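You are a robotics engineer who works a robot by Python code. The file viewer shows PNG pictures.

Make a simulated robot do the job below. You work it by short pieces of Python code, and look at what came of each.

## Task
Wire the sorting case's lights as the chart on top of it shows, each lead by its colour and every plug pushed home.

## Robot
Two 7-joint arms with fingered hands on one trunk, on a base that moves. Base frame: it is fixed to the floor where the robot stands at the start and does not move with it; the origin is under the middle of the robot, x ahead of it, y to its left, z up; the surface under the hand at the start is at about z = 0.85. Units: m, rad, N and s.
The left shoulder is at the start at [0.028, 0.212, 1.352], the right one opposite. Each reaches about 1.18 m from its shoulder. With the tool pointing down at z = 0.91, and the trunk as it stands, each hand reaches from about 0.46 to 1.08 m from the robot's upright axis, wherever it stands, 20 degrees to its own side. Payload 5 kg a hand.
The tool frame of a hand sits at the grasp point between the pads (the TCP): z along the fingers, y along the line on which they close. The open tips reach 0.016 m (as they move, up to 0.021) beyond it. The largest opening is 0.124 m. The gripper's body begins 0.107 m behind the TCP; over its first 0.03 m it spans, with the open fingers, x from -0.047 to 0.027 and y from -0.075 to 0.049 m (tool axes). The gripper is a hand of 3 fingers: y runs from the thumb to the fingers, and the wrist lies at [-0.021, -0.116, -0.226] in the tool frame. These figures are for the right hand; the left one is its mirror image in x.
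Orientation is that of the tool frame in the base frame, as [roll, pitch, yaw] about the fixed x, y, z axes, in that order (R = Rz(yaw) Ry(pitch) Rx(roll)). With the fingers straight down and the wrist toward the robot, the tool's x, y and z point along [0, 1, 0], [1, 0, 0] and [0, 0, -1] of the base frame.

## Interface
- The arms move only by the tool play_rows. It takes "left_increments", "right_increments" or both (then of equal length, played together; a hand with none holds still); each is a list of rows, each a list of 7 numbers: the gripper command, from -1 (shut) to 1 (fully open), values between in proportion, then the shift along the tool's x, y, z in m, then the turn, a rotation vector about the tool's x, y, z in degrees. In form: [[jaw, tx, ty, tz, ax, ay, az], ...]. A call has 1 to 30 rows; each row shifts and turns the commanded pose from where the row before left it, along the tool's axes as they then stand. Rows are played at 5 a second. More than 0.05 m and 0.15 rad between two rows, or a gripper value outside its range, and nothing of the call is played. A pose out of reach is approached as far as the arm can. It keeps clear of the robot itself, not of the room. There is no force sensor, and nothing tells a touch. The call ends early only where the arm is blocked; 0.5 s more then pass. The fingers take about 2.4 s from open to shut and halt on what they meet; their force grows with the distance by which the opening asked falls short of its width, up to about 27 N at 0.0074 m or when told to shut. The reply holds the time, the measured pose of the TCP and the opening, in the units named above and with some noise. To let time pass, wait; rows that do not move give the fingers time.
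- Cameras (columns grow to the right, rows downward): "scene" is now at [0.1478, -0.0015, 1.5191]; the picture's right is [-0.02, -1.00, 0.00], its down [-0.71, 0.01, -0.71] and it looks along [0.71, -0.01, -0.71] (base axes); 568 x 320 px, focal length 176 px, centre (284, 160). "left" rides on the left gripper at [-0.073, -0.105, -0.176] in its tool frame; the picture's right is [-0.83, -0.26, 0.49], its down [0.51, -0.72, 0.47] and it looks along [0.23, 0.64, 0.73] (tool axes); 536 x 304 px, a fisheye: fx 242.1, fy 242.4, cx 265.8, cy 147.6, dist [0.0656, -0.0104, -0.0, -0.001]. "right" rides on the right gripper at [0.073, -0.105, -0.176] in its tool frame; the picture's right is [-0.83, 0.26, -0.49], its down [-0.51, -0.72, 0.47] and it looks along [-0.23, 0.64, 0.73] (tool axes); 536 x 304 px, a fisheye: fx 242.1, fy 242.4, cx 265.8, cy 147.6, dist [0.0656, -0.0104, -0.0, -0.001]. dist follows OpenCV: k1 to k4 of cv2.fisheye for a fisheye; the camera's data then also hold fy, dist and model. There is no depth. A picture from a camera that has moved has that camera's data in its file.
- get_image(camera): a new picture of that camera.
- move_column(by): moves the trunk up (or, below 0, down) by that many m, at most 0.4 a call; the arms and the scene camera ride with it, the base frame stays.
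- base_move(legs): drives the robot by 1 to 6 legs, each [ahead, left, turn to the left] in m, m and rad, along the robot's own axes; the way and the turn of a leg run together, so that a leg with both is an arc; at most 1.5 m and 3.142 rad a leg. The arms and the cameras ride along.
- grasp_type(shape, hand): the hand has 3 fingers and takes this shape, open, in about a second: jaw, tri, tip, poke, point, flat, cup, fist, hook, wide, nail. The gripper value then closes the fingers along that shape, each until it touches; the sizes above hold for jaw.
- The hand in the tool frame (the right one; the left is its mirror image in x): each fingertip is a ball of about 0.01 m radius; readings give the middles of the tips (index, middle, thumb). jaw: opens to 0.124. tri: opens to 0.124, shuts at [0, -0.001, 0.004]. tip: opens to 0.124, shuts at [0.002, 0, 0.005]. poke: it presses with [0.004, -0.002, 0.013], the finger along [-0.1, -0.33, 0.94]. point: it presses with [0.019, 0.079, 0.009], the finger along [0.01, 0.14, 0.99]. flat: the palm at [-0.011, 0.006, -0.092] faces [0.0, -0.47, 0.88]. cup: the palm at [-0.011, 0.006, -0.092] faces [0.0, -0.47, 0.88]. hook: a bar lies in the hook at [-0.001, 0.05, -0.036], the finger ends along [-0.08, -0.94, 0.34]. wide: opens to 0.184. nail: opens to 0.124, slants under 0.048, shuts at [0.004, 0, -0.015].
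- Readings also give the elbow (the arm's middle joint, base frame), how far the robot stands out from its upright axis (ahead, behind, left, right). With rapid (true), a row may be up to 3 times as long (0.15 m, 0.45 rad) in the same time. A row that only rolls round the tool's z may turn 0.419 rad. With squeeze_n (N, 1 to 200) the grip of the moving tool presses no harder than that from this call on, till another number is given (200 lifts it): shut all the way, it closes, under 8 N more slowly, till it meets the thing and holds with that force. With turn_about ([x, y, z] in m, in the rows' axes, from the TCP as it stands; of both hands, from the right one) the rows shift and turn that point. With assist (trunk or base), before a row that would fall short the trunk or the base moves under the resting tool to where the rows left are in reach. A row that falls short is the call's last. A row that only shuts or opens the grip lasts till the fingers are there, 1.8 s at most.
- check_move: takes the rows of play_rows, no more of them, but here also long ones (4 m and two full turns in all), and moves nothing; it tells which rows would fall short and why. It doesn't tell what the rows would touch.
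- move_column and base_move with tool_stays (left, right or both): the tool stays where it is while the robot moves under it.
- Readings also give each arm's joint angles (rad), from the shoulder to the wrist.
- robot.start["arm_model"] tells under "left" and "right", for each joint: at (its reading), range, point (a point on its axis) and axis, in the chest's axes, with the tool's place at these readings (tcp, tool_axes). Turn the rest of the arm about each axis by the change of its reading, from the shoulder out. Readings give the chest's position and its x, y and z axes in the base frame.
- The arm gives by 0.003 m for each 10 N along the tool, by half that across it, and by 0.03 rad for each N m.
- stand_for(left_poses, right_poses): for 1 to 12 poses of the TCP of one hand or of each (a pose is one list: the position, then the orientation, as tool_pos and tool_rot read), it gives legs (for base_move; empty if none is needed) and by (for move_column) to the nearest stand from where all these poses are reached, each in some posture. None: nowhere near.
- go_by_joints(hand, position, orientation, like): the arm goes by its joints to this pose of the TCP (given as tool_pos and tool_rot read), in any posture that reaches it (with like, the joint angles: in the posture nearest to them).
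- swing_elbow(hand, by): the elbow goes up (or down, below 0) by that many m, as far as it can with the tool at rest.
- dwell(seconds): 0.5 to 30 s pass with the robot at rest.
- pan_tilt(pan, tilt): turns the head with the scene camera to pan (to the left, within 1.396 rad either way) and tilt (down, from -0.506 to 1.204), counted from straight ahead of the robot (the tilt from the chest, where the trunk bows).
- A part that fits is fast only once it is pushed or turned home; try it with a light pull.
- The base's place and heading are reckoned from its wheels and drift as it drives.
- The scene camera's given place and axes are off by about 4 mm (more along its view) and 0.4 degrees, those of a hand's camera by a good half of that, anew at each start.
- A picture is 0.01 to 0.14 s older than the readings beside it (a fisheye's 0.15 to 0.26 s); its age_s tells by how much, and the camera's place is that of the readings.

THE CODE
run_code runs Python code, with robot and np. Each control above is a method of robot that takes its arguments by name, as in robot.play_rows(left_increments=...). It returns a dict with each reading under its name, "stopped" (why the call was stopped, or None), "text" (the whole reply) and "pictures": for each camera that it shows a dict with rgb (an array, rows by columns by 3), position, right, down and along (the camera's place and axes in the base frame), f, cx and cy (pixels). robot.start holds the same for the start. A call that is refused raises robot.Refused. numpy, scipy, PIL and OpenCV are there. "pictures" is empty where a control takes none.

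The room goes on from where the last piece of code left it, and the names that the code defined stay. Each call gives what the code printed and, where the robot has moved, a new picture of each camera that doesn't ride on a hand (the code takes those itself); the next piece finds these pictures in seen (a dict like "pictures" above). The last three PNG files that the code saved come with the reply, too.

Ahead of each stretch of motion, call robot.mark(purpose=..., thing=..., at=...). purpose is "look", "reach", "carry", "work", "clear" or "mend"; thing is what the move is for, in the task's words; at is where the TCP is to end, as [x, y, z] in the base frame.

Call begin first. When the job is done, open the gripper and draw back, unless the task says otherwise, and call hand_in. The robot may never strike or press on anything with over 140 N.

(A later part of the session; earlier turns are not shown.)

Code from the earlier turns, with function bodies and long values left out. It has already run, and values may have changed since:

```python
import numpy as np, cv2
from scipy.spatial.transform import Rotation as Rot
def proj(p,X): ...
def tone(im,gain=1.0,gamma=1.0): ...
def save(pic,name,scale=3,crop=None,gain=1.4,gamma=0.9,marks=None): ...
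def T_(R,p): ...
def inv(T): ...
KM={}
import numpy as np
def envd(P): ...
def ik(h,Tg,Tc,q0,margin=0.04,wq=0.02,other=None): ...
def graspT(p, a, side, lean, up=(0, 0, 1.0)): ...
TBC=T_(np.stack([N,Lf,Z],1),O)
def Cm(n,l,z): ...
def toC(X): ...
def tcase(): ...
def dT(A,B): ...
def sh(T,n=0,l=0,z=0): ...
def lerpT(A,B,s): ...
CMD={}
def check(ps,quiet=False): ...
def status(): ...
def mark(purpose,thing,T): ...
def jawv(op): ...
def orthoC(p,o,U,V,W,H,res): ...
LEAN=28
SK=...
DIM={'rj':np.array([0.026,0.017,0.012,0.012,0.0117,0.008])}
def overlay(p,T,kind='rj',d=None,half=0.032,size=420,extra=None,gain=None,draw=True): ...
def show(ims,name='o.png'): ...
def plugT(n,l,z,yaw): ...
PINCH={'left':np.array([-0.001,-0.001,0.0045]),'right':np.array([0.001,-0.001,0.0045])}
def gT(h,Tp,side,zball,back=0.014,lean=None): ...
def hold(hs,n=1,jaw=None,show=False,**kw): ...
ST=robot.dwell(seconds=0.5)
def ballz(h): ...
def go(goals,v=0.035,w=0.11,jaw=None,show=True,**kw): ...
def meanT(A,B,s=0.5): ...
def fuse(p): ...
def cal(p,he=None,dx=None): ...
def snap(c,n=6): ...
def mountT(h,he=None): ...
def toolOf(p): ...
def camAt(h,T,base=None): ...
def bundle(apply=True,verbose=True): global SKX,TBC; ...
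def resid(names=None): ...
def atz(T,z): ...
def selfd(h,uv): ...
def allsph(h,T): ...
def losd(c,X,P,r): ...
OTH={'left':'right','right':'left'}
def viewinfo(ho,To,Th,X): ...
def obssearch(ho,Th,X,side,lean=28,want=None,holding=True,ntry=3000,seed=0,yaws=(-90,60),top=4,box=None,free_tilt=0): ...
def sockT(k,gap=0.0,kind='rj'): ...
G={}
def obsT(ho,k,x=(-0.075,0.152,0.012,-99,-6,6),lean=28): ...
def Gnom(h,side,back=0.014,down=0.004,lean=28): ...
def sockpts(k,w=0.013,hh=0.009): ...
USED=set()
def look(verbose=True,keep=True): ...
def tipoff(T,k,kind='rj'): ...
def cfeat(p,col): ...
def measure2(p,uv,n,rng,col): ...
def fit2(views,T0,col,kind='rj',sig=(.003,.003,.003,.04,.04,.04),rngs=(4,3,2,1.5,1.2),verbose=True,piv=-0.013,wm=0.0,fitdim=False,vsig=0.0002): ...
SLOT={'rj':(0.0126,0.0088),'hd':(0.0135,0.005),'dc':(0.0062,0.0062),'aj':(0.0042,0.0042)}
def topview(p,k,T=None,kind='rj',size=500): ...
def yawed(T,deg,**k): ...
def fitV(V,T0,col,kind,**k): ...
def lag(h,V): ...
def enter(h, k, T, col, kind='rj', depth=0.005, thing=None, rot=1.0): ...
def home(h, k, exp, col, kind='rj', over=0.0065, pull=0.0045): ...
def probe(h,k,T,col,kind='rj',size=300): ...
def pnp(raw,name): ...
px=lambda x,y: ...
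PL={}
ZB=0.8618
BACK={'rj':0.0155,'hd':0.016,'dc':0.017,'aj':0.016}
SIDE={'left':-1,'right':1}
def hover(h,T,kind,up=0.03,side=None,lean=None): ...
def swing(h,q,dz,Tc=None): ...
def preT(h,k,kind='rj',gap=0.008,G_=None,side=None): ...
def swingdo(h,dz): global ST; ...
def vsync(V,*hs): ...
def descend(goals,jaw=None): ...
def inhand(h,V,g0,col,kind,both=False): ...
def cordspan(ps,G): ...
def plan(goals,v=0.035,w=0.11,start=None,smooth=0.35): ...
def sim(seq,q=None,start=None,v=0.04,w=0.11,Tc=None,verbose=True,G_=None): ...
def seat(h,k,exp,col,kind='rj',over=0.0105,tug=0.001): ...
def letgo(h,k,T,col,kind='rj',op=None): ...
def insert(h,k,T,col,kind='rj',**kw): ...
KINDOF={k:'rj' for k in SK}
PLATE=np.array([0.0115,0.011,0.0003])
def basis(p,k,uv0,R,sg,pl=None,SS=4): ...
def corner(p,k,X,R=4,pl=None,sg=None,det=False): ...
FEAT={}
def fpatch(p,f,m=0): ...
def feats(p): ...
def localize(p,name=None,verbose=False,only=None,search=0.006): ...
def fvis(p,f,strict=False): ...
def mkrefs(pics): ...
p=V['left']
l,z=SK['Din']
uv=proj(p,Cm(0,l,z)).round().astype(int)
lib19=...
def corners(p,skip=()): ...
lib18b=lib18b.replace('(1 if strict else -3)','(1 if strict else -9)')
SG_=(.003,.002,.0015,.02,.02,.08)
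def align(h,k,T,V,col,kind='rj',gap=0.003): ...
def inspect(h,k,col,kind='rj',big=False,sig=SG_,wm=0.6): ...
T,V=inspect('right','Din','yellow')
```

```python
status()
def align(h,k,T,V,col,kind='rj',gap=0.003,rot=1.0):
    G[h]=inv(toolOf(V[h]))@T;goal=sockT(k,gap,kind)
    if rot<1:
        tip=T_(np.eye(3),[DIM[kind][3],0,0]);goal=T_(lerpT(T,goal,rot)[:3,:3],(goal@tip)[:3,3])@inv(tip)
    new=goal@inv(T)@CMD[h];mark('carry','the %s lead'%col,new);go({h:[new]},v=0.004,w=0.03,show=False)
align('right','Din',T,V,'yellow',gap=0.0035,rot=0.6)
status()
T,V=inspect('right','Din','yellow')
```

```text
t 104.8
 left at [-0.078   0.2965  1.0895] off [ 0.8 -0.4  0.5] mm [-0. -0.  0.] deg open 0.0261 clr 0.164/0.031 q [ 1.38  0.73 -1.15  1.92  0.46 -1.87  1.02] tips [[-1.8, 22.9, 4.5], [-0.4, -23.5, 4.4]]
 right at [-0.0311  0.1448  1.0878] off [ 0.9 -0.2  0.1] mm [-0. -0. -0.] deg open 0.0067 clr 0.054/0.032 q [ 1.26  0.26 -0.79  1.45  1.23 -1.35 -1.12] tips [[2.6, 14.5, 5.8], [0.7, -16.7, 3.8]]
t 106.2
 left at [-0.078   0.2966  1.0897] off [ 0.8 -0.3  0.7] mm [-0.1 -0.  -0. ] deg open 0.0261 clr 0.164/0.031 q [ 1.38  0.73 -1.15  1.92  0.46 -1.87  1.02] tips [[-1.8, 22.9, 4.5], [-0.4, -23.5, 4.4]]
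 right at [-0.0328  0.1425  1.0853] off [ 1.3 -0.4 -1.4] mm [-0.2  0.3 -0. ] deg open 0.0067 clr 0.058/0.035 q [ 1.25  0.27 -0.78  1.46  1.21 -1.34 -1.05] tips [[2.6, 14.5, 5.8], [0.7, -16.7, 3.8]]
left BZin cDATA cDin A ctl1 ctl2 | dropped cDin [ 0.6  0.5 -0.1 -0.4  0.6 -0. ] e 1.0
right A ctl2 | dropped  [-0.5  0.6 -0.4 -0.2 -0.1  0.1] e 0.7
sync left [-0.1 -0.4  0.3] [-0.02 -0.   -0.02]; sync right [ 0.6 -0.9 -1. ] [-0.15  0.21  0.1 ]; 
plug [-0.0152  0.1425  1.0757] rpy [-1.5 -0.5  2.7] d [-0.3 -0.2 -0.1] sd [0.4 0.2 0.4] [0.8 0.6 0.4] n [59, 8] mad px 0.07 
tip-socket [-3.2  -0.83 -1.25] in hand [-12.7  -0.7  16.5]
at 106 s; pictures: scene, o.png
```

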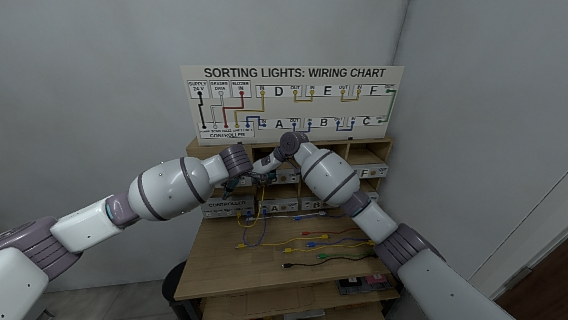

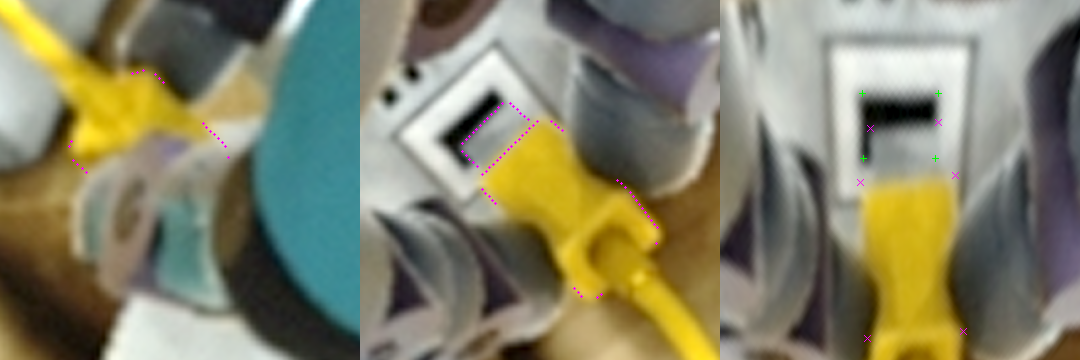

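```python
lib20='''
def insert(h,k,T,col,kind='rj',rot=1.0,**kw):
    T2,Ve,exp=enter(h,k,T,col,kind,depth=0.006,rot=rot);ims=[topview(Ve[OTH[h]],k,T2,kind,size=330)];ok=False;V=Ve
    if tipoff(T2,k,kind)[0]>2.3:
        ok,T2,i2,V=seat(h,k,exp,col,kind,**kw);ims+=i2
        if ok: T2,im,V=letgo(h,k,T2,col,kind);ims.append(im)
    show(ims);print('OK' if ok else 'NOT DONE');LAST.update(exp=exp);return ok,T2,V
LAST={}
'''
exec(lib20)
ok,T,V=insert('right','Din',sh(T,z=0.0005),'yellow',rot=0.7)
```

```text
entered [3.13 0.13 0.77] rpy [-1.8  0.8  1.1] lag [-2.2 -0.5  2.3]
face [-0.2  0.4  0.1] rpy [-0.5 -1.2  0.6] lag [-7.6  0.4  3.9] read [-6.4  0.8  4.7] inhand [-10.   -0.5  15.6]
face [ 0.2  0.5 -0.1] rpy [-1.9 -1.5  1. ] lag [1.6 0.1 0.2] read [ 1.8 -0.1 -0.2] inhand [-11.7  -0.1  15.8]
face [ 0.3  0.3 -0.7] rpy [-1.4 -1.1  0.3] lag [-0.3  0.2  0.3] read [-0.6  0.8  1.3] inhand [-13.3  -0.4  17.2]
OK
at 113 s; pictures: scene, o.png
```

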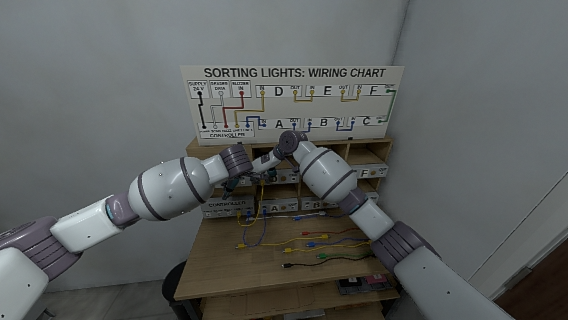

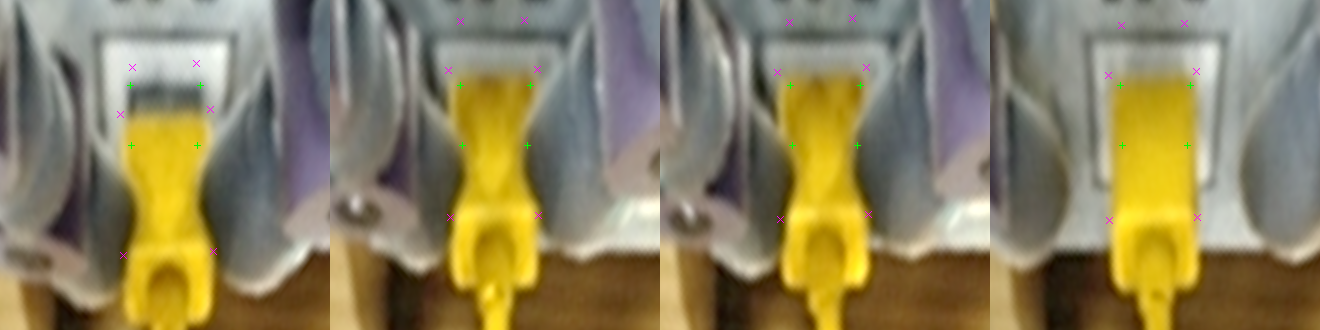

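```python
def cordvox(views,col,box,res=0.004,thr=0.25):
    g=np.stack(np.meshgrid(*[np.arange(a,b,res) for a,b in box],indexing='ij'),-1).reshape(-1,3);ok=np.ones(len(g),bool)
    for p in views:
        p=cal(p);f=cfeat(p,col)/(cfeat(p,'lum')+8);m=(f>thr).astype(np.uint8);uv=proj(p,g@TBC[:3,:3].T+TBC[:3,3]).round().astype(int)
        inb=(uv[:,0]>=0)&(uv[:,0]<m.shape[1])&(uv[:,1]>=0)&(uv[:,1]<m.shape[0]);ok&=inb;ok[inb]&=m[uv[inb,1],uv[inb,0]]>0
    return g[ok]
g=cordvox([V['left'],V['right']],'yellow',[(-0.22,-0.02),(0.1,0.32),(0.87,1.1)],0.003,0.7)
for z in np.arange(0.87,1.1,0.015):
    s=g[(g[:,2]>=z)&(g[:,2]<z+0.015)]
    if len(s): print('%.3f'%z,len(s),s.min(0)[:2].round(3),s.max(0)[:2].round(3))
save(V['right'],'r.png',2,gain=1.3)
```

```text
0.870 202 [-0.166  0.196] [-0.022  0.283]
0.885 182 [-0.166  0.226] [-0.022  0.277]
0.900 164 [-0.166  0.223] [-0.022  0.277]
0.915 124 [-0.163  0.196] [-0.022  0.265]
0.930 53 [-0.163  0.19 ] [-0.022  0.253]
0.945 11 [-0.136  0.196] [-0.127  0.208]
0.960 2 [-0.136  0.193] [-0.136  0.193]
0.975 2 [-0.136  0.178] [-0.136  0.181]
0.990 13 [-0.136  0.169] [-0.124  0.175]
1.005 23 [-0.13   0.163] [-0.112  0.169]
1.020 15 [-0.121  0.157] [-0.103  0.163]
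1.035 21 [-0.106  0.151] [-0.088  0.157]
1.050 29 [-0.094  0.148] [-0.073  0.154]
1.065 101 [-0.088  0.136] [-0.022  0.151]
1.080 97 [-0.061  0.136] [-0.022  0.151]
1.095 4 [-0.037  0.139] [-0.022  0.139]
at 113 s; pictures: r.png
```

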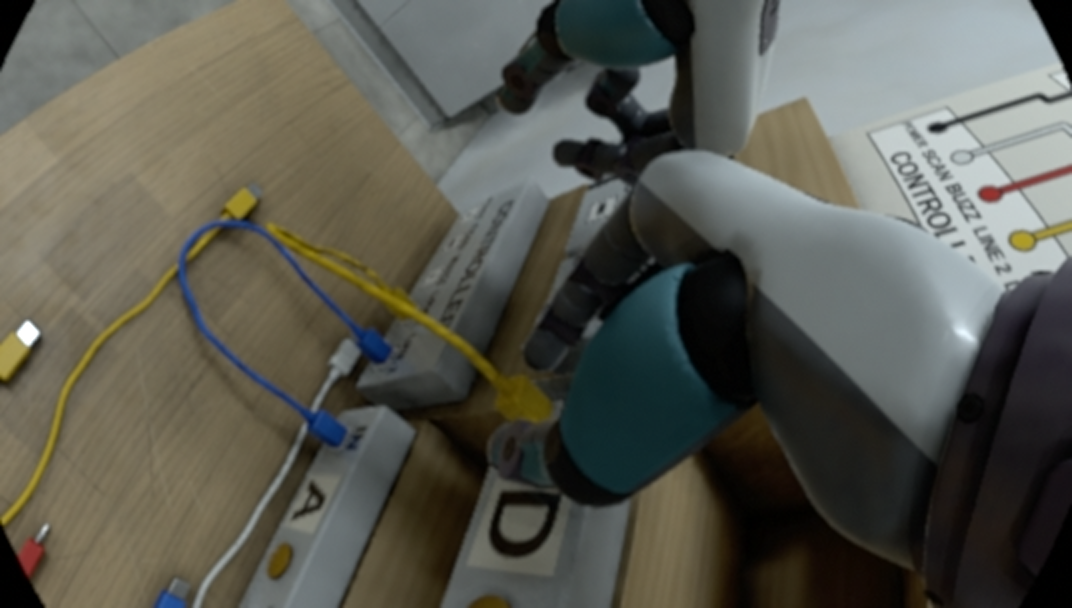

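```python
lib21='''
CORDS={}
def addcord(name,pts):
    pts=np.array(pts,float);out=[]
    for a,b in zip(pts[:-1],pts[1:]):
        n=max(1,int(np.linalg.norm(b-a)/0.012));out+=[a+(b-a)*i/n for i in range(n)]
    CORDS[name]=np.array(out)
def vcord(lo,up):
    a,b=SK[lo][0],SK[up][0];f=lambda t:a+(b-a)*t
    return [(-0.005,a,0.897),(-0.04,a,0.896),(-0.09,f(0.15),0.89),(-0.13,f(0.4),0.91),(-0.137,f(0.63),0.96),(-0.122,f(0.83),1.01),(-0.088,f(0.95),1.055),(-0.045,b,1.076),(-0.005,b,1.077)]
def lcord(a,b):
    a,b=SK[a][0],SK[b][0];m=(a+b)/2
    return [(-0.005,a,0.897),(-0.05,a,0.895),(-0.1,a+0.008,0.877),(-0.15,a+0.008,0.86),(-0.185,m,0.857),(-0.15,b-0.008,0.86),(-0.1,b-0.008,0.877),(-0.05,b,0.895),(-0.005,b,0.897)]
def cordd(P,r):
    if not CORDS: return 1
    C_=np.vstack(list(CORDS.values()));return (np.linalg.norm(P[:,None]-C_[None],axis=2)-r[:,None]).min()-0.003
def obssearch2(ho,Th,X,holding=True,ntry=2500,seed=0,top=3,yaws=(-150,-40),tilt=40,lean=28,side=None,hh=None,wq=0.004):
    rng=np.random.default_rng(seed);hh=OTH[ho];Tc=tcase();X=np.array(X);oh=ik(hh,Th,Tc,np.array(ST[hh+'_joint angles']));sg=1 if ho=='right' else -1
    Ph,rh=allsph(hh,Th);C_=np.vstack(list(CORDS.values()));Mi=mountT(ho)
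    def mk(x):
        T=obsT(ho,X,(0,0,0,*x[3:]));T[:3,3]=X+x[:3]-T[:3,:3]@Mi[:3,3];return T
    def cost(x):
        T=mk(x);v=viewinfo(ho,T,Th,X);P,r=allsph(ho,T)
        mut=(np.linalg.norm(P[:,None]-oh['P'][None],axis=2)-r[:,None]-oh['r'][None]).min();mut=min(mut,(np.linalg.norm(P[:,None]-Ph[None],axis=2)-r[:,None]-rh[None]).min())
        env=(envd(P)-r).min();c=v['dist']*10+max(0,25-v['free'])*0.1+max(0,0.006-v['los'])*300+max(0,0.03-mut)*100+max(0,0.028-env)*100+max(0,0.4+v['dir'][0])*5+max(0,0.015-cordd(P,r))*100
        c+=max(0,0.45-v['dir'][2])*3+max(0,0.008-losd(X+x[:3],X,C_,0.003))*60+(x[4]**2+x[5]**2+(x[3]+90)**2)*0.0002
        if holding: c+=max(0,np.linalg.norm(T[:3,3]-Th[:3,3])-0.26)*100
        return c
    lo=np.array([-0.32,-0.1,0.06,yaws[0],-tilt,-tilt]);hi=np.array([-0.12,0.1,0.25,yaws[1],tilt,tilt])
    xs=lo+(hi-lo)*rng.random((ntry,6));cs=np.array([cost(x) for x in xs]);out=[]
    for i in np.argsort(cs)[:top]:
        x=xs[i];c=cs[i]
        for k in range(900):
            y=np.clip(x+(hi-lo)*rng.normal(size=6)*(0.05 if k<300 else 0.012)*(rng.random(6)<0.6),lo,hi);cy=cost(y)
            if cy<c: x,c=y,cy
        T=mk(x);o=ik(ho,T,Tc,np.array(ST[ho+'_joint angles']),other=(oh['P'],oh['r']));v=viewinfo(ho,T,Th,X)
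        mut=(np.linalg.norm(o['P'][:,None]-oh['P'][None],axis=2)-o['r'][:,None]-oh['r'][None]).min()
        print('c %.2f'%c,x.round(2).tolist(),'tcp',T[:3,3].round(3),'uv',v['uv'].round(),'los %.3f dist %.3f'%(v['los'],v['dist']),'cord %.3f'%cordd(*allsph(ho,T)),'ik err %.3f arm %.3f lim %.2f mut %.3f'%(o['err'],o['arm'],o['lim'],mut));out.append((c,T))
    return [T for c,T in sorted(out,key=lambda a:a[0])]
def cordcheck(goals,start=None):
    ps=plan(goals,start=start);print('cord clr',{h:round(min(cordd(*allsph(h,T)) for T in p),3) for h,p in ps.items()},{h:int(np.argmin([cordd(*allsph(h,T)) for T in p])) for h,p in ps.items()})
'''
exec(lib21)
addcord('y1',vcord('L2','Din'));addcord('b2',lcord('L1','Ain'))
OB=obssearch2('right',preT('left','BUZZ','aj'),[-0.004,*SK['BUZZ']])
```

```text
c 2.40 [-0.19, 0.02, 0.12, -88.1, 8.6, 26.97] tcp [-0.054  0.183  0.975] uv [111.  86.] los 0.008 dist 0.224 cord 0.016 ik err 0.000 arm 0.108 lim 0.35 mut 0.031
c 3.31 [-0.29, 0.01, 0.15, -101.86, -6.08, 15.62] tcp [-0.186  0.172  0.942] uv [153.  25.] los 0.008 dist 0.323 cord 0.015 ik err 0.000 arm 0.131 lim 0.25 mut 0.091
c 2.90 [-0.22, 0.01, 0.15, -118.85, -1.79, 23.71] tcp [-0.161  0.132  0.976] uv [38. 25.] los 0.010 dist 0.262 cord 0.015 ik err 0.000 arm 0.122 lim 0.18 mut 0.051
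at 113 s; pictures: none, as the robot has not moved
```

```python
HL=hover('left',PL['redL'],'aj');HR=hover('right',PL['redR'],'aj');R0=CMD['right'];L0=CMD['left']
s1={'right':[sh(R0,n=-0.012,z=0.03),yawed(R0,-30,n=-0.08,l=-0.12,z=0.03),yawed(HR,20,n=-0.03,l=0.14,z=0.10),HR],'left':[sh(L0,n=-0.02,z=0.01),sh(L0,n=-0.12,l=-0.03,z=0.0),sh(HL,n=-0.07,l=0.15,z=0.10),HL]}
q,_=sim([s1]);cordcheck(s1);print(q)
```

```text
n 25 r arm -0.006 hand 0.021 lim 0.51 err 0.000 elb [-0.68 -0.42  1.06]| l arm 0.164 hand 0.030 lim 0.00 err 0.014 elb [-0.33  0.3   1.18]| mut 0.017 (25, 10, 10) 
cord clr {'right': np.float64(0.003), 'left': np.float64(0.047)} {'right': 0, 'left': 16}
{'left': array([ 1.43710419,  0.07343425, -1.61309887,  1.37671265,  0.50461261,
       -1.77541005,  1.25823506]), 'right': array([ 0.70581405,  0.79969969, -0.48983635,  1.66575056,  0.30346529,
       -1.20916063,  0.18640291])}
at 113 s; pictures: none, as the robot has not moved
```

```python
def pitched(T,deg,**k):
    T=sh(T,**k);T[:3,:3]=Rot.from_euler('y',-deg,degrees=True).as_matrix()@T[:3,:3];return T
s0={'right':[sh(R0,n=-0.012,z=0.03),yawed(R0,-15,n=-0.06,l=-0.06,z=0.04)],'left':[sh(L0,n=-0.02,z=0.01),pitched(L0,12,n=-0.07,l=0.0,z=0.01)]}
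s1={'right':[yawed(R0,-40,n=-0.09,l=-0.2,z=0.0),yawed(HR,20,n=-0.02,l=0.14,z=0.09),HR],'left':[pitched(L0,20,n=-0.11,l=-0.08,z=-0.02),pitched(HL,15,n=-0.04,l=0.13,z=0.09),HL]}
for dz in(-0.05,-0.08):
    q,_=sim([s0,{'swing':('right',dz)},s1]);print(q)
cordcheck(s1,{h:s0[h][-1] for h in KM})
```

```text
n 5 r arm 0.046 hand 0.021 lim 0.64 err 0.000 elb [-0.46 -0.27  1.12]| l arm 0.164 hand 0.030 lim 0.06 err 0.000 elb [-0.42  0.64  1.2 ]| mut 0.051 (1, 13, 15) 
 n 19 r arm 0.078 hand 0.067 lim 0.47 err 0.000 elb [-0.67 -0.34  0.99]| l arm 0.169 hand 0.067 lim 0.00 err 0.031 elb [-0.34  0.3   1.14]| mut 0.017 (19, 10, 10) 
{'left': array([ 1.34925435,  0.07192769, -1.49310107,  1.37682243,  0.37707498,
       -1.81577852,  1.17066394]), 'right': array([ 0.60301339,  0.5723127 , -0.18512987,  1.66576268,  0.17170214,
       -1.27057385, -0.08010206])}
 n 5 r arm 0.046 hand 0.021 lim 0.64 err 0.000 elb [-0.46 -0.27  1.12]| l arm 0.164 hand 0.030 lim 0.06 err 0.000 elb [-0.42  0.64  1.2 ]| mut 0.051 (1, 13, 15) 
 n 19 r arm 0.098 hand 0.067 lim 0.35 err 0.000 elb [-0.66 -0.27  0.95]| l arm 0.169 hand 0.067 lim 0.00 err 0.031 elb [-0.34  0.3   1.14]| mut 0.017 (19, 10, 10) 
{'left': array([ 1.34925435,  0.07192769, -1.49310107,  1.37682243,  0.37707498,
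       -1.81577852,  1.17066394]), 'right': array([ 0.584517  ,  0.38391462,  0.01076309,  1.66575334,  0.0605278 ,
       -1.29426295, -0.29112987])}
cord clr {'right': np.float64(0.057), 'left': np.float64(0.032)} {'right': 0, 'left': 11}
at 113 s; pictures: none, as the robot has not moved
```

```python
s0={'right':[sh(R0,n=-0.012,z=0.03),yawed(R0,-15,n=-0.06,l=-0.06,z=0.04)],'left':[sh(L0,n=-0.02,z=0.005),yawed(L0,-15,n=-0.07,l=0.0,z=0.0)]}
s1={'right':[yawed(R0,-40,n=-0.09,l=-0.2,z=0.0),yawed(HR,20,n=-0.02,l=0.14,z=0.09),HR],'left':[yawed(L0,-35,n=-0.11,l=-0.08,z=-0.03),yawed(HL,-22,n=-0.04,l=0.13,z=0.08),HL]}
q,_=sim([s0,{'swing':('right',-0.05)},s1]);print(q)
cordcheck(s1,{h:s0[h][-1] for h in KM})
```

```text
n 5 r arm 0.046 hand 0.021 lim 0.64 err 0.000 elb [-0.46 -0.27  1.12]| l arm 0.164 hand 0.030 lim 0.12 err 0.000 elb [-0.43  0.66  1.21]| mut 0.050 (1, 13, 15) 
 n 19 r arm 0.078 hand 0.067 lim 0.47 err 0.000 elb [-0.67 -0.34  0.99]| l arm 0.160 hand 0.067 lim 0.16 err 0.000 elb [-0.36  0.3   1.11]| mut 0.017 (19, 10, 10) 
{'left': array([ 1.2619733 ,  0.05986924, -1.37337229,  1.37687113,  0.24471398,
       -1.84486268,  1.07724512]), 'right': array([ 0.60301339,  0.5723127 , -0.18512987,  1.66576268,  0.17170214,
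       -1.27057385, -0.08010206])}
cord clr {'right': np.float64(0.057), 'left': np.float64(0.031)} {'right': 0, 'left': 10}
at 113 s; pictures: none, as the robot has not moved
```

```python
mark('clear','the yellow lead',s0['right'][-1])
go(s0,show=False,jaw={'left':jawv(0.024),'right':jawv(0.024)})
mark('reach','the red lead',HR)
swingdo('right',-0.05)
q,_=sim([s1])
if check(plan(s1),quiet=True)[0]['right'][0]>0.03:
    go(s1,v=0.04);V=look();vsync(V)
    TL_,d1=fit2([V['left']],PL['redL'],'red','aj',sig=(.004,.004,2e-4,2e-3,2e-3,.08),rngs=(6,4,3,2,1.5,1.2),fitdim=True,wm=0.7)
    TR_,d2=fit2([V['right']],PL['redR'],'red','aj',sig=(.004,.004,2e-4,2e-3,2e-3,.08),rngs=(6,4,3,2,1.5,1.2),fitdim=True,wm=0.7)
    show([overlay(V['left'],TL_,'aj',d=d1,half=0.035,size=500),overlay(V['right'],TR_,'aj',d=d2,half=0.035,size=500)])
```

```text
swing None [-0.464 -0.219  1.069]
 n 19 r arm 0.074 hand 0.067 lim 0.49 err 0.000 elb [-0.68 -0.35  0.99]| l arm 0.160 hand 0.067 lim 0.17 err 0.000 elb [-0.36  0.3   1.11]| mut 0.017 (19, 10, 10) 
t 119.8
 left at [-0.128  -0.0418  0.8946] off [-0.2  0.8 -1.6] mm [ 0.1  0.3 -0.1] deg open 0.0228 clr 0.159/0.065 q [ 1.26  0.06 -1.38  1.37  0.24 -1.84  1.08] tips [[-2.6, 21.9, 5.0], [-0.1, -23.4, 4.4]]
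 right at [-0.1326 -0.4055  0.8996] off [-0.5 -0.5  3.4] mm [-0.1 -0.1  0.1] deg open 0.0244 clr 0.076/0.069 q [ 0.61  0.59 -0.2   1.67  0.18 -1.27 -0.06] tips [[2.5, 22.1, 4.9], [0.2, -23.3, 3.3]]
left Bin Dout Ein Do Bi Ei | dropped SCAN [ 1.8 -0.6 -1.4  0.1  0.2  0.7] e 1.3
right Cin Fout C Fo Ci | dropped  [ 0.7  0.9 -0.2  0.  -0.1  2.2] e 0.6
sync left [-1.  -0.6 -1.3] [ 0.1   0.33 -0.13]; sync right [-2.1 -1.6  2.8] [-0.09 -0.02  0.26]; 
plug [-0.1294 -0.0261  0.8569] rpy [-0.   0.  89.1] d [-0.7  0.9 -0. ] sd [0.4 0.3 0.2] [0.1 0.1 0.8] n [50] mad px 0.08 [27.  10.9 11.5 14.   3.6  3.6]
plug [-0.1331 -0.4232  0.8569] rpy [  0.   -0.  -89.7] d [ 1.  -0.2  0. ] sd [0.5 0.3 0.2] [0.1 0.1 0.7] n [56] mad px 0.08 [27.  11.6 10.3 14.   3.6  3.7]
at 120 s; pictures: scene, o.png
```

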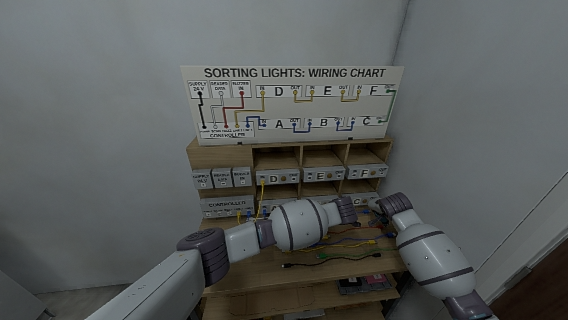

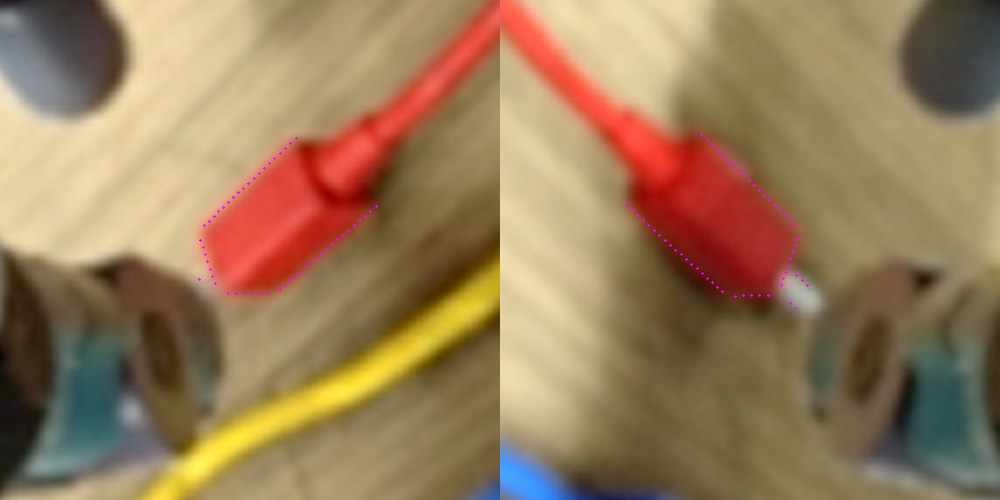

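```python
def parts(d,kind='rj'):
    rm=0.0005 if kind in('rj','hd') else 0.45*d[4];rr=0.0045 if kind=='rj' else 0.0033
    return [(np.array([-d[0]/2,0,0]),np.array(d[:3])/2,0.0013),(np.array([d[3]/2-0.002,0,0]),np.array([d[3]/2+0.002,d[4]/2,d[5]/2]),rm),(np.array([-d[0]-0.02,0,0]),np.array([0.02,rr,rr]),0.001)]
TL_,d1=fit2([V['left']],TL_,'red','aj',sig=(.004,.004,2e-4,2e-3,2e-3,.08),fitdim=True,wm=0.7)
TR_,d2=fit2([V['right']],TR_,'red','aj',sig=(.004,.004,2e-4,2e-3,2e-3,.08),fitdim=True,wm=0.7)
def tabview(p,n,l,z=0.854,W=0.12,size=480,marks=()):
    res=W/size;im=orthoC(cal(p),(n+W/2,l+W/2,z),(0,-1,0),(-1,0,0),W,W,res);im=tone(im,235/max(40,np.percentile(im,99)),0.8).copy()
    for v in np.arange(-1,1,0.02):
        x=int((l+W/2-v)/res);y=int((n+W/2-v)/res)
        if 0<x<size: cv2.line(im,(x,0),(x,8),(255,255,255));cv2.putText(im,'%.2f'%v,(x-14,20),0,0.35,(255,255,255))
        if 0<y<size: cv2.line(im,(0,y),(8,y),(255,255,255));cv2.putText(im,'%.2f'%v,(9,y+4),0,0.35,(255,255,255))
    for m in marks: cv2.circle(im,(int((l+W/2-m[1])/res),int((n+W/2-m[0])/res)),int(m[2]/res),(255,0,255),1)
    return im
show([tabview(V['left'],-0.13,-0.05,marks=[(-0.1294-0.018,-0.0415,0.0098)]),tabview(V['right'],-0.14,-0.39,marks=[(-0.133-0.018,-0.407,0.0098)])])
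```

```text
plug [-0.1294 -0.026   0.8569] rpy [-0.   0.  88.8] d [ 0.1  0.  -0. ] sd [0.4 0.3 0.2] [0.1 0.1 0.8] n [48] mad px 0.07 [24.3 11.  11.4 14.   3.5  3.5]
plug [-0.1331 -0.4231  0.8569] rpy [  0.   -0.  -89.6] d [-0. -0. -0.] sd [0.5 0.3 0.2] [0.1 0.1 0.7] n [57] mad px 0.09 [25.3 11.6 10.3 14.   3.6  3.6]
at 120 s; pictures: o.png
```

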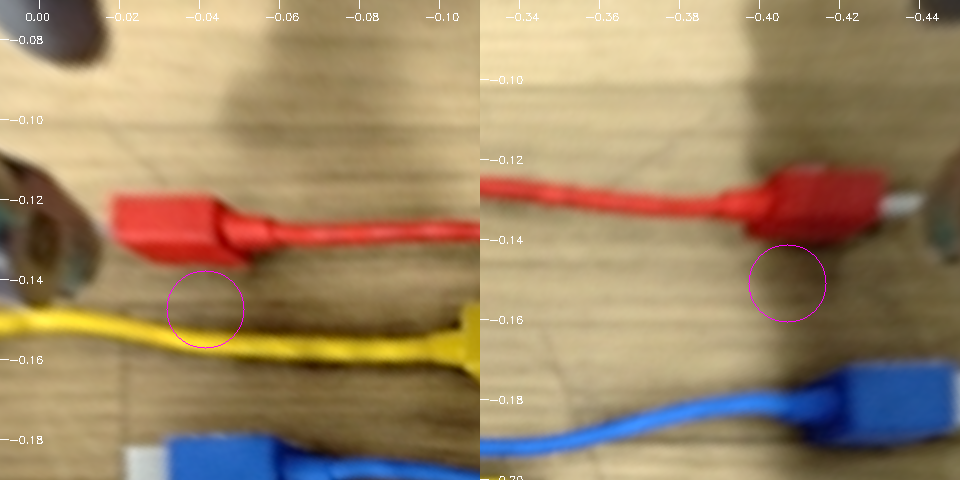

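```python
DIM['aj']=np.array([0.025,0.011,0.011,0.014,0.0035,0.0035]);BACK['aj']=0.015
GL=sh(gT('left',TL_,-1,ZB,BACK['aj']),n=0.001);GR=gT('right',TR_,1,ZB,BACK['aj'])
mark('reach','the red lead',GL)
descend({'left':GL,'right':GR},jaw={'left':jawv(0.0185),'right':jawv(0.0205)})
V=look(verbose=False,keep=False);print(lag('left',V),lag('right',V))
g0={h:Gnom(h,SIDE[h],BACK['aj'],0.006) for h in KM}
for h in KM: inhand(h,V,g0[h],'red','aj')
show([overlay(V[h],toolOf(V[h])@g0[h],'aj',half=0.04) for h in KM])
```

```text
[0.5 0.5 1.7] [-0.4  0.8  1. ]
left in hand vs expected [-0.   1.4 -0.6] [ 0.3  0.5 -0.2] open 0.0205
right in hand vs expected [-0.4  0.2  0.3] [-0.2  0.4 -0.5] open 0.0215
at 122 s; pictures: scene, o.png
```

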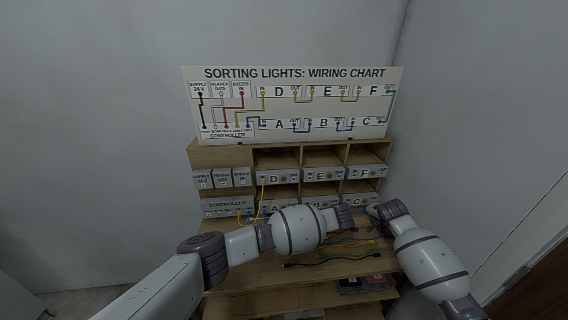

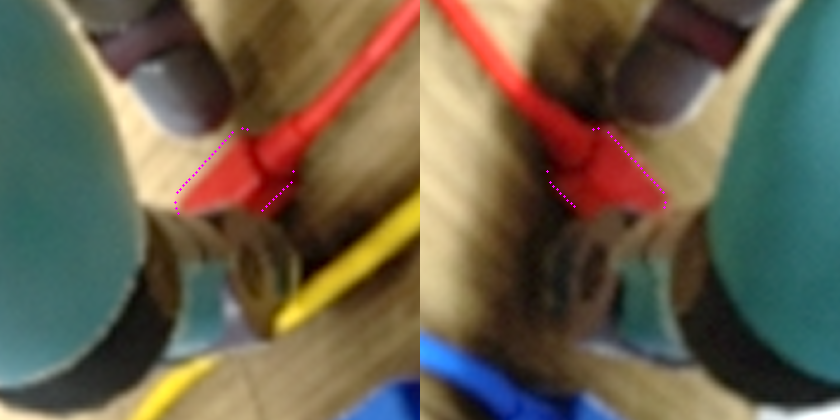

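```python
hold(['left','right'],1,jaw={'left':-1,'right':-1})
GLp,GRp=CMD['left'],CMD['right']
mark('carry','the red lead',sh(GLp,z=0.03))
go({'left':[sh(GLp,z=0.03)],'right':[sh(GRp,z=0.03,l=0.003)]},v=0.012)
V=look(verbose=False,keep=False)
for h in KM: G[h]=inhand(h,V,g0[h],'red','aj')
show([overlay(V[h],toolOf(V[h])@G[h],'aj',half=0.04) for h in KM])
Th=preT('left','BUZZ','aj',G_=g0['left'],gap=0.009);To=OB[1];print(To[:3,3])
s3={'left':[yawed(GLp,-10,n=-0.03,l=0.06,z=0.09),yawed(GLp,-50,n=-0.09,l=0.28,z=0.11),sh(Th,n=-0.10,l=0.02,z=0.05),sh(Th,n=-0.03,z=0.015),Th],'right':[sh(GRp,n=-0.03,l=0.07,z=0.09),sh(GRp,n=-0.07,l=0.32,z=0.11),sh(To,n=-0.03,l=-0.09,z=0.0),sh(To,l=-0.03),To]}
sim([s3],G_=G,v=0.035);cordcheck(s3)
```

```text
t 125.4
 left at [-0.1256 -0.0409  0.8949] off [ 2.1  1.4 -1.3] mm [ 0.1 -0.2 -0.2] deg open 0.0064 clr 0.160/0.066 q [ 1.26  0.07 -1.38  1.38  0.25 -1.83  1.07] tips [[-4.2, 6.4, 4.1], [-0.9, -9.7, 1.5]]
 right at [-0.1311 -0.4039  0.8981] off [ 1.2 -0.   1.9] mm [ 0.2 -0.1 -0.4] deg open 0.0001 clr 0.076/0.068 q [ 0.61  0.59 -0.21  1.66  0.18 -1.27 -0.07] tips [[3.5, 6.2, 5.1], [-0.8, -4.9, 2.2]]
left in hand vs expected [-0.  0.  0.] [0. 0. 0.] open 0.0064
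right in hand vs expected [-0.  0. -0.] [ 0.  0. -0.] open 0.0001
[-0.16073236  0.13212133  0.97583186]
 n 26 l arm 0.060 hand 0.045 lim 0.15 err 0.000 elb [-0.46  0.7   1.25]| r arm 0.077 hand 0.067 lim 0.08 err 0.000 elb [-0.56 -0.01  0.95]| mut 0.018 (0, 10, 10) span 0.274 max 0.274
cord clr {'left': np.float64(0.018), 'right': np.float64(0.015)} {'left': 26, 'right': 26}
at 126 s; pictures: scene, o.png
```

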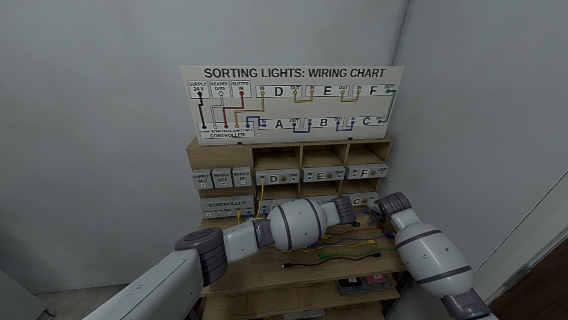

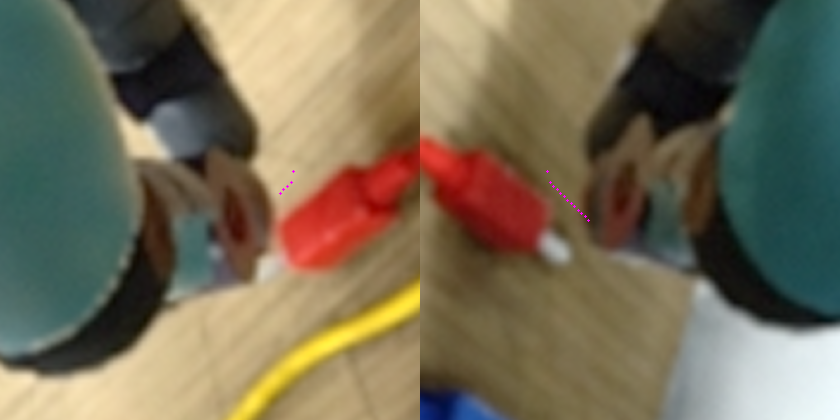

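```python
mark('mend','the red lead',CMD['left'])
hold(['left','right'],1,jaw={'left':jawv(0.021),'right':jawv(0.021)},show=True)
V=look();vsync(V)
TL_=fit2([V['left']],TL_,'red','aj',sig=(.005,.005,2e-4,2e-3,2e-3,.15),rngs=(8,6,4,3,2,1.5,1.2),wm=0.7)
TR_=fit2([V['right']],TR_,'red','aj',sig=(.005,.005,2e-4,2e-3,2e-3,.15),rngs=(8,6,4,3,2,1.5,1.2),wm=0.7)
show([overlay(V['left'],TL_,'aj',half=0.04,size=450),overlay(V['right'],TR_,'aj',half=0.04,size=450),tabview(V['left'],-0.13,-0.05,size=450)])
```

```text
t 126.8
 left at [-0.1257 -0.0408  0.8947] off [ 2.   1.4 -1.5] mm [ 0.1 -0.2 -0.2] deg open 0.0191 clr 0.160/0.066 q [ 1.26  0.07 -1.38  1.38  0.25 -1.83  1.07] tips [[-2.0, 20.3, 5.8], [0.5, -21.3, 3.7]]
 right at [-0.1312 -0.4039  0.8978] off [ 1.1 -0.   1.6] mm [ 0.2 -0.1 -0.4] deg open 0.0192 clr 0.076/0.068 q [ 0.61  0.59 -0.21  1.66  0.18 -1.27 -0.07] tips [[1.9, 20.4, 5.5], [-0.5, -20.8, 2.5]]
left Bin Dout Ein Do Bi Ei | dropped  [ 0.   0.8 -1.9  0.1  0.1 -0.3] e 0.9
right Cin Fout C Fo Ci | dropped  [-1.1  0.6  0.3 -0.1 -0.2 -0.1] e 0.2
sync left [ 0.2  0.7 -0.7] [ 0.11 -0.22 -0.24]; sync right [0.5 0.2 0.2] [ 0.13 -0.01 -0.36]; 
plug [-0.1326 -0.0232  0.8569] rpy [ 0.   0.  86.4] d [2.8 3.8 0. ] sd [0.4 0.3 0.2] [0.1 0.1 0.7] n [49] mad px 0.22 
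plug [-0.1332 -0.4204  0.8569] rpy [  0.    0.  -84.5] d [-2.7 -1.2 -0. ] sd [0.4 0.3 0.2] [0.1 0.1 0.7] n [51] mad px 0.08
at 127 s; pictures: scene, o.png
```

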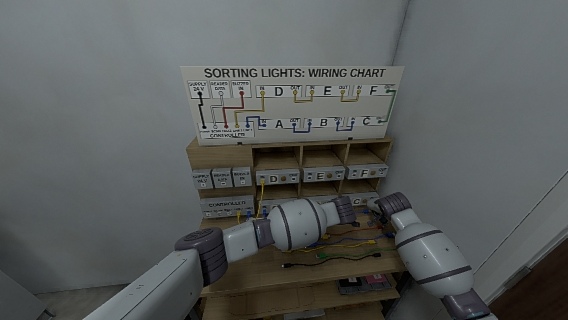

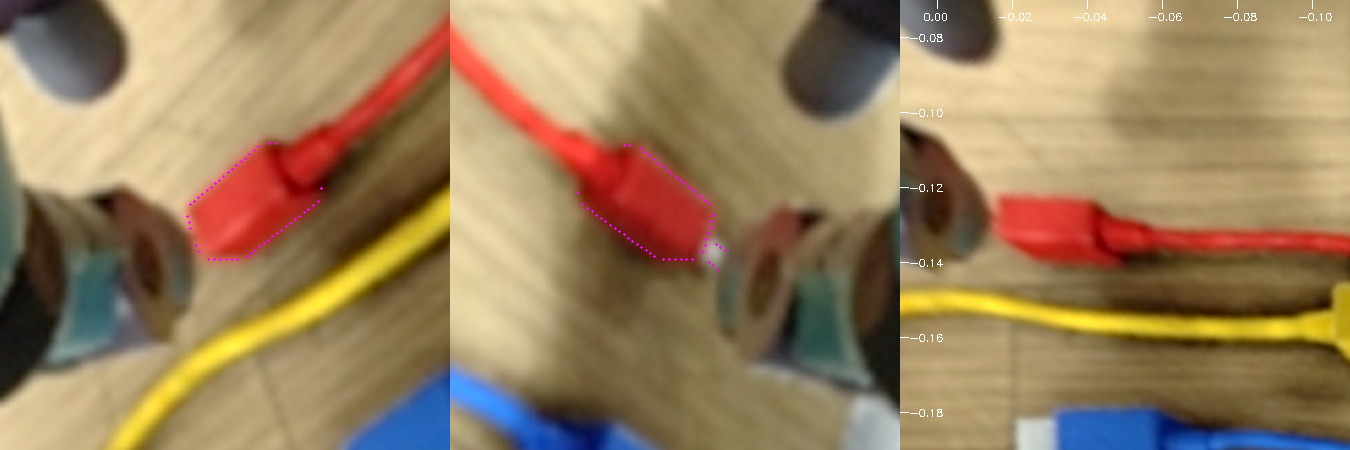

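```python
lib22='''
ROLL=6.0
def gT(h,Tp,side,zball,back=0.014,lean=None,roll=None):
    a=Tp[:3,0].copy();a[2]=0;a/=np.linalg.norm(a);c=Tp[:3,3]-back*a;c[2]=zball
    T=graspT(c,a,side,LEAN if lean is None else lean);T[:3,:3]=Rot.from_rotvec(a*side*np.radians(ROLL if roll is None else roll)).as_matrix()@T[:3,:3];T[:3,3]-=T[:3,:3]@PINCH[h];return T
'''
exec(lib22)
GL=sh(gT('left',TL_,-1,0.8602,BACK['aj']),n=0.001);GR=gT('right',TR_,1,0.8602,BACK['aj'])
for h,T in(('left',GL),('right',GR)): print((np.array(ST[h+'_fingertips'])[[0,2]]@T[:3,:3].T+T[:3,3]).round(4))
mark('mend','the red lead',GL)
descend({'left':GL,'right':GR})
V=look(verbose=False,keep=False);print(lag('left',V),lag('right',V),ballz('left'),ballz('right'));V0=V
hold(['left','right'],1,jaw={'left':-1,'right':-1},squeeze_n=7,show=True)
V=look(verbose=False,keep=False);print(ballz('left'),ballz('right'))
g0={h:Gnom(h,SIDE[h],BACK['aj'],0.005) for h in KM}
show([overlay(W[h],toolOf(W[h])@g0[h],'aj',half=0.03,size=350) for W in(V0,V) for h in KM])
```

```text
[[-0.1113 -0.0398  0.8608]
 [-0.1528 -0.0359  0.8595]]
[[-0.1134 -0.4031  0.8611]
 [-0.1545 -0.4078  0.8606]]
[-1.3 -1.3  4.5] [-1.5  0.6  3. ] [0.865  0.8655] [0.8635 0.8628]
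t 130.2
 left at [-0.134  -0.0405  0.8683] off [-1.9 -1.   3.6] mm [-0.  -0.2  0.1] deg open 0.0015 clr 0.130/0.034 q [ 1.23  0.09 -1.45  1.42  0.16 -1.77  1.13] tips [[-3.3, 9.3, 5.3], [3.4, -16.6, 4.3]]
 right at [-0.135  -0.4039  0.8667] off [-0.8  0.3  2. ] mm [ 0.1 -0.3 -0. ] deg open 0.0058 clr 0.068/0.034 q [ 0.51  0.61 -0.18  1.67  0.2  -1.06 -0.08] tips [[3.3, 11.1, 5.4], [-2.1, -16.0, 3.1]]
[0.8631 0.8644] [0.8616 0.8633]
at 130 s; pictures: scene, o.png
```

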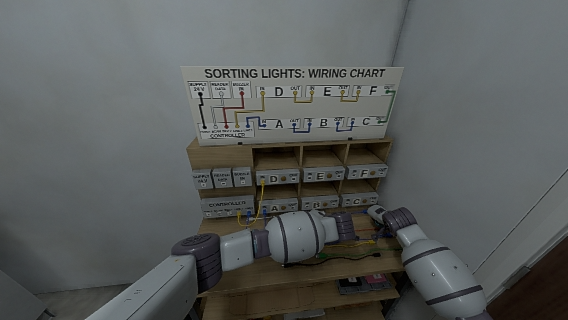

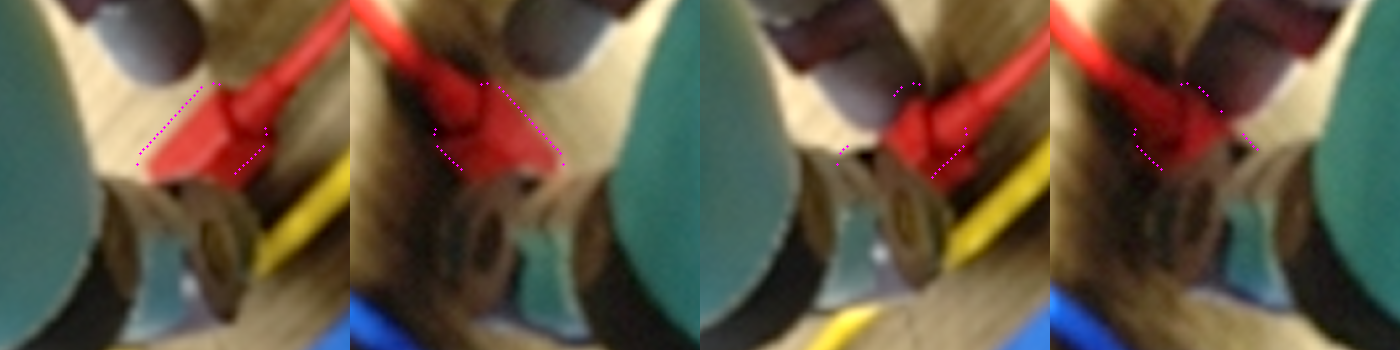

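```python
mark('carry','the red lead',sh(CMD['left'],z=0.02))
go({'left':[sh(CMD['left'],z=0.018)],'right':[sh(CMD['right'],z=0.018,l=0.001)]},v=0.005)
V=look(verbose=False,keep=False)
show([overlay(V[h],toolOf(V[h])@g0[h],'aj',half=0.03,size=450) for h in KM])
```

```text
t 131.8
 left at [-0.129  -0.0401  0.8836] off [ 3.1 -0.6  0.9] mm [-0.1 -0.1  0.2] deg open 0.0015 clr 0.140/0.048 q [ 1.25  0.1  -1.44  1.44  0.16 -1.79  1.12] tips [[-3.3, 9.3, 5.3], [2.4, -15.9, 3.7]]
 right at [-0.132 -0.402  0.885] off [2.3 1.2 2.3] mm [ 0.3 -0.2  0.1] deg open 0.0049 clr 0.066/0.049 q [ 0.52  0.61 -0.18  1.7   0.21 -1.09 -0.08] tips [[2.3, 11.9, 5.5], [-0.7, -15.7, 3.6]]
at 132 s; pictures: scene, o.png
```

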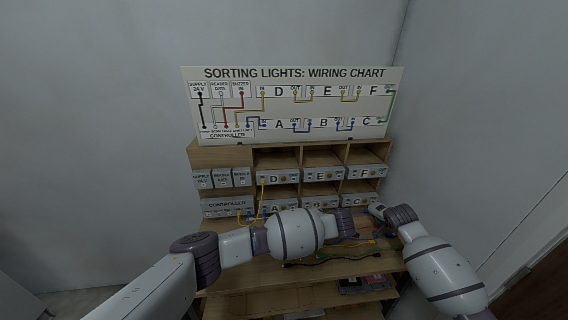

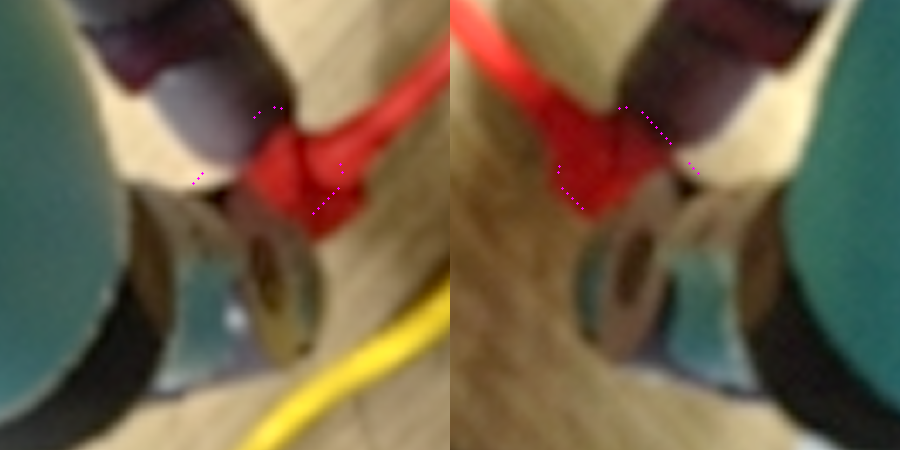

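```python
lib23='''
ROUND=('aj','dc');PROLL=[0.0]
def sockT(k,gap=0.0,kind='rj'):
    T=plugT(-gap-DIM[kind][3],SK[k][0],SK[k][1],0)
    if kind in ROUND: T[:3,:3]=Rot.from_euler('x',PROLL[0],degrees=True).as_matrix()
    return T
def setroll(T): PROLL[0]=Rot.from_matrix(T[:3,:3]).as_euler('xyz',degrees=True)[0]
'''
exec(lib23)
for h,Tp in(('left',TL_),('right',TR_)):
    g=Gnom(h,SIDE[h],BACK['aj'],0.007)
    T=fit2([V[h]],toolOf(V[h])@g,'red','aj',sig=(.002,.002,.0008,.05,.03,.04),rngs=(5,4,3,2,1.5,1.2));G[h]=inv(toolOf(V[h]))@T;print(dT(g,G[h]).round(4))
show([overlay(V[h],toolOf(V[h])@G[h],'aj',half=0.03,size=400) for h in KM])
PROLL[0]=6.0
Th=preT('left','BUZZ','aj',G_=G['left'],gap=0.009);To=OB[1];print(Rot.from_matrix(Th[:3,:3]).as_matrix().round(2))
GLp,GRp=sh(CMD['left'],z=-0.018),sh(CMD['right'],z=-0.018)
s3={'left':[yawed(GLp,-10,n=-0.03,l=0.06,z=0.075),yawed(GLp,-50,n=-0.09,l=0.28,z=0.09),sh(Th,n=-0.10,l=0.02,z=0.045),sh(Th,n=-0.03,z=0.015),Th],'right':[sh(GRp,n=-0.03,l=0.075,z=0.075),sh(GRp,n=-0.07,l=0.33,z=0.09),sh(To,n=-0.03,l=-0.07,z=0.0),sh(To,l=-0.03),To]}
sim([s3],G_=G,v=0.03);cordcheck(s3)
```

```text
plug [-0.1334 -0.0225  0.8717] rpy [ 0.7  0.  85.8] d [ 0.6  3.  -0.3] sd [0.9 0.7 0.7] [2.7 1.7 2.2] n [15] mad px 0.13 
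[ 6.000e-04  2.900e-03 -3.000e-04  7.260e-01 -6.100e-02 -3.306e-01]
plug [-0.1329 -0.4193  0.872 ] rpy [ -0.2  -0.1 -84.8] d [0.4 0.2 0.1] sd [1.2 0.9 0.7] [2.9 1.7 2.2] n [6] mad px 0.03 
[ 0.0004  0.0002  0.0001 -0.0536  0.0924 -0.088 ]
[[ 0.88  0.01  0.47]
 [ 0.01 -1.   -0.01]
 [ 0.47  0.01 -0.88]]
 n 29 l arm 0.063 hand 0.046 lim 0.19 err 0.000 elb [-0.44  0.69  1.29]| r arm 0.066 hand 0.049 lim 0.15 err 0.000 elb [-0.58  0.02  0.94]| mut 0.038 (0, 10, 10) span 0.278 max 0.278
cord clr {'left': np.float64(0.016), 'right': np.float64(0.015)} {'left': 26, 'right': 26}
at 132 s; pictures: o.png
```

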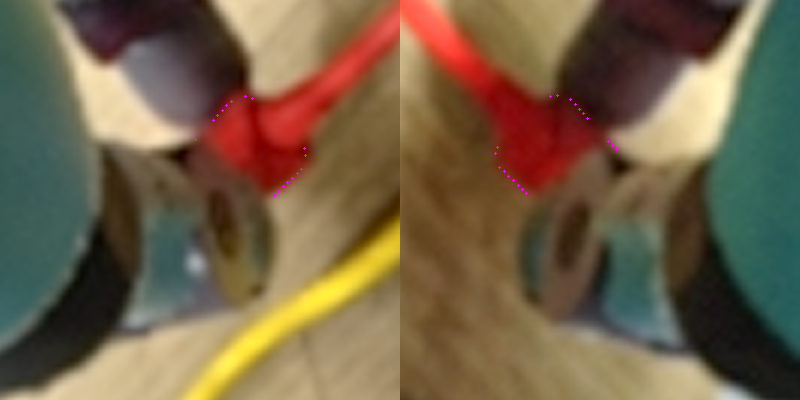

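```python
mark('carry','the red lead',Th)
go(s3,v=0.03)
T,V=inspect('left','BUZZ','red','aj',big=True,sig=(.003,.002,.0015,.04,.06,.1))
```

```text
t 138.1
 left at [-0.0373  0.3139  0.9091] off [ 2.5 -0.4  0.7] mm [ 0.1 -0.1  0.2] deg open 0.0012 clr 0.058/0.042 q [ 1.6   0.97 -1.79  1.6   1.84 -0.44 -1.25] tips [[-4.4, 5.2, 4.0], [1.5, -10.1, 3.6]]
 right at [-0.1599  0.1323  0.9744] off [ 0.9  0.1 -1.4] mm [ 0.1 -0.2 -0. ] deg open 0.0041 clr 0.121/0.121 q [ 0.83 -0.07 -0.96  1.62 -0.78 -2.01  0.82] tips [[3.5, 9.1, 5.6], [0.3, -11.0, 3.0]]
left SCAN Aout Dout Di | dropped  [ 0.5 -0.4  0.6 -0.2  0.5  0.4] e 1.1
right Aout cBUZZ A Ai D | dropped  [-0.5 -0.  -0.4  0.2 -0.1 -0.2] e 0.8
sync left [ 2.4 -1.   0.1] [ 0.13 -0.06  0.16]; sync right [-0.2  1.4 -1.8] [ 0.12 -0.17 -0.04]; 
numpy/_core/fromnumeric.py:3860: RuntimeWarning: Mean of empty slice.
  return _methods._mean(a, axis=axis, dtype=dtype,
numpy/_core/_methods.py:144: RuntimeWarning: invalid value encountered in scalar divide
  ret = ret.dtype.type(ret / rcount)
plug [-0.0206  0.318   0.897 ] rpy [ 6.2  0.1 -0.1] d [0. 0. 0.] sd [3.  2.  1.5] [2.3 3.4 5.7] n [0, 0] mad px nan 
tip-socket [-6.6  -1.01  0.12] in hand [ 9.5 -4.7 18. ]
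at 138 s; pictures: scene, o.png, l.png
```

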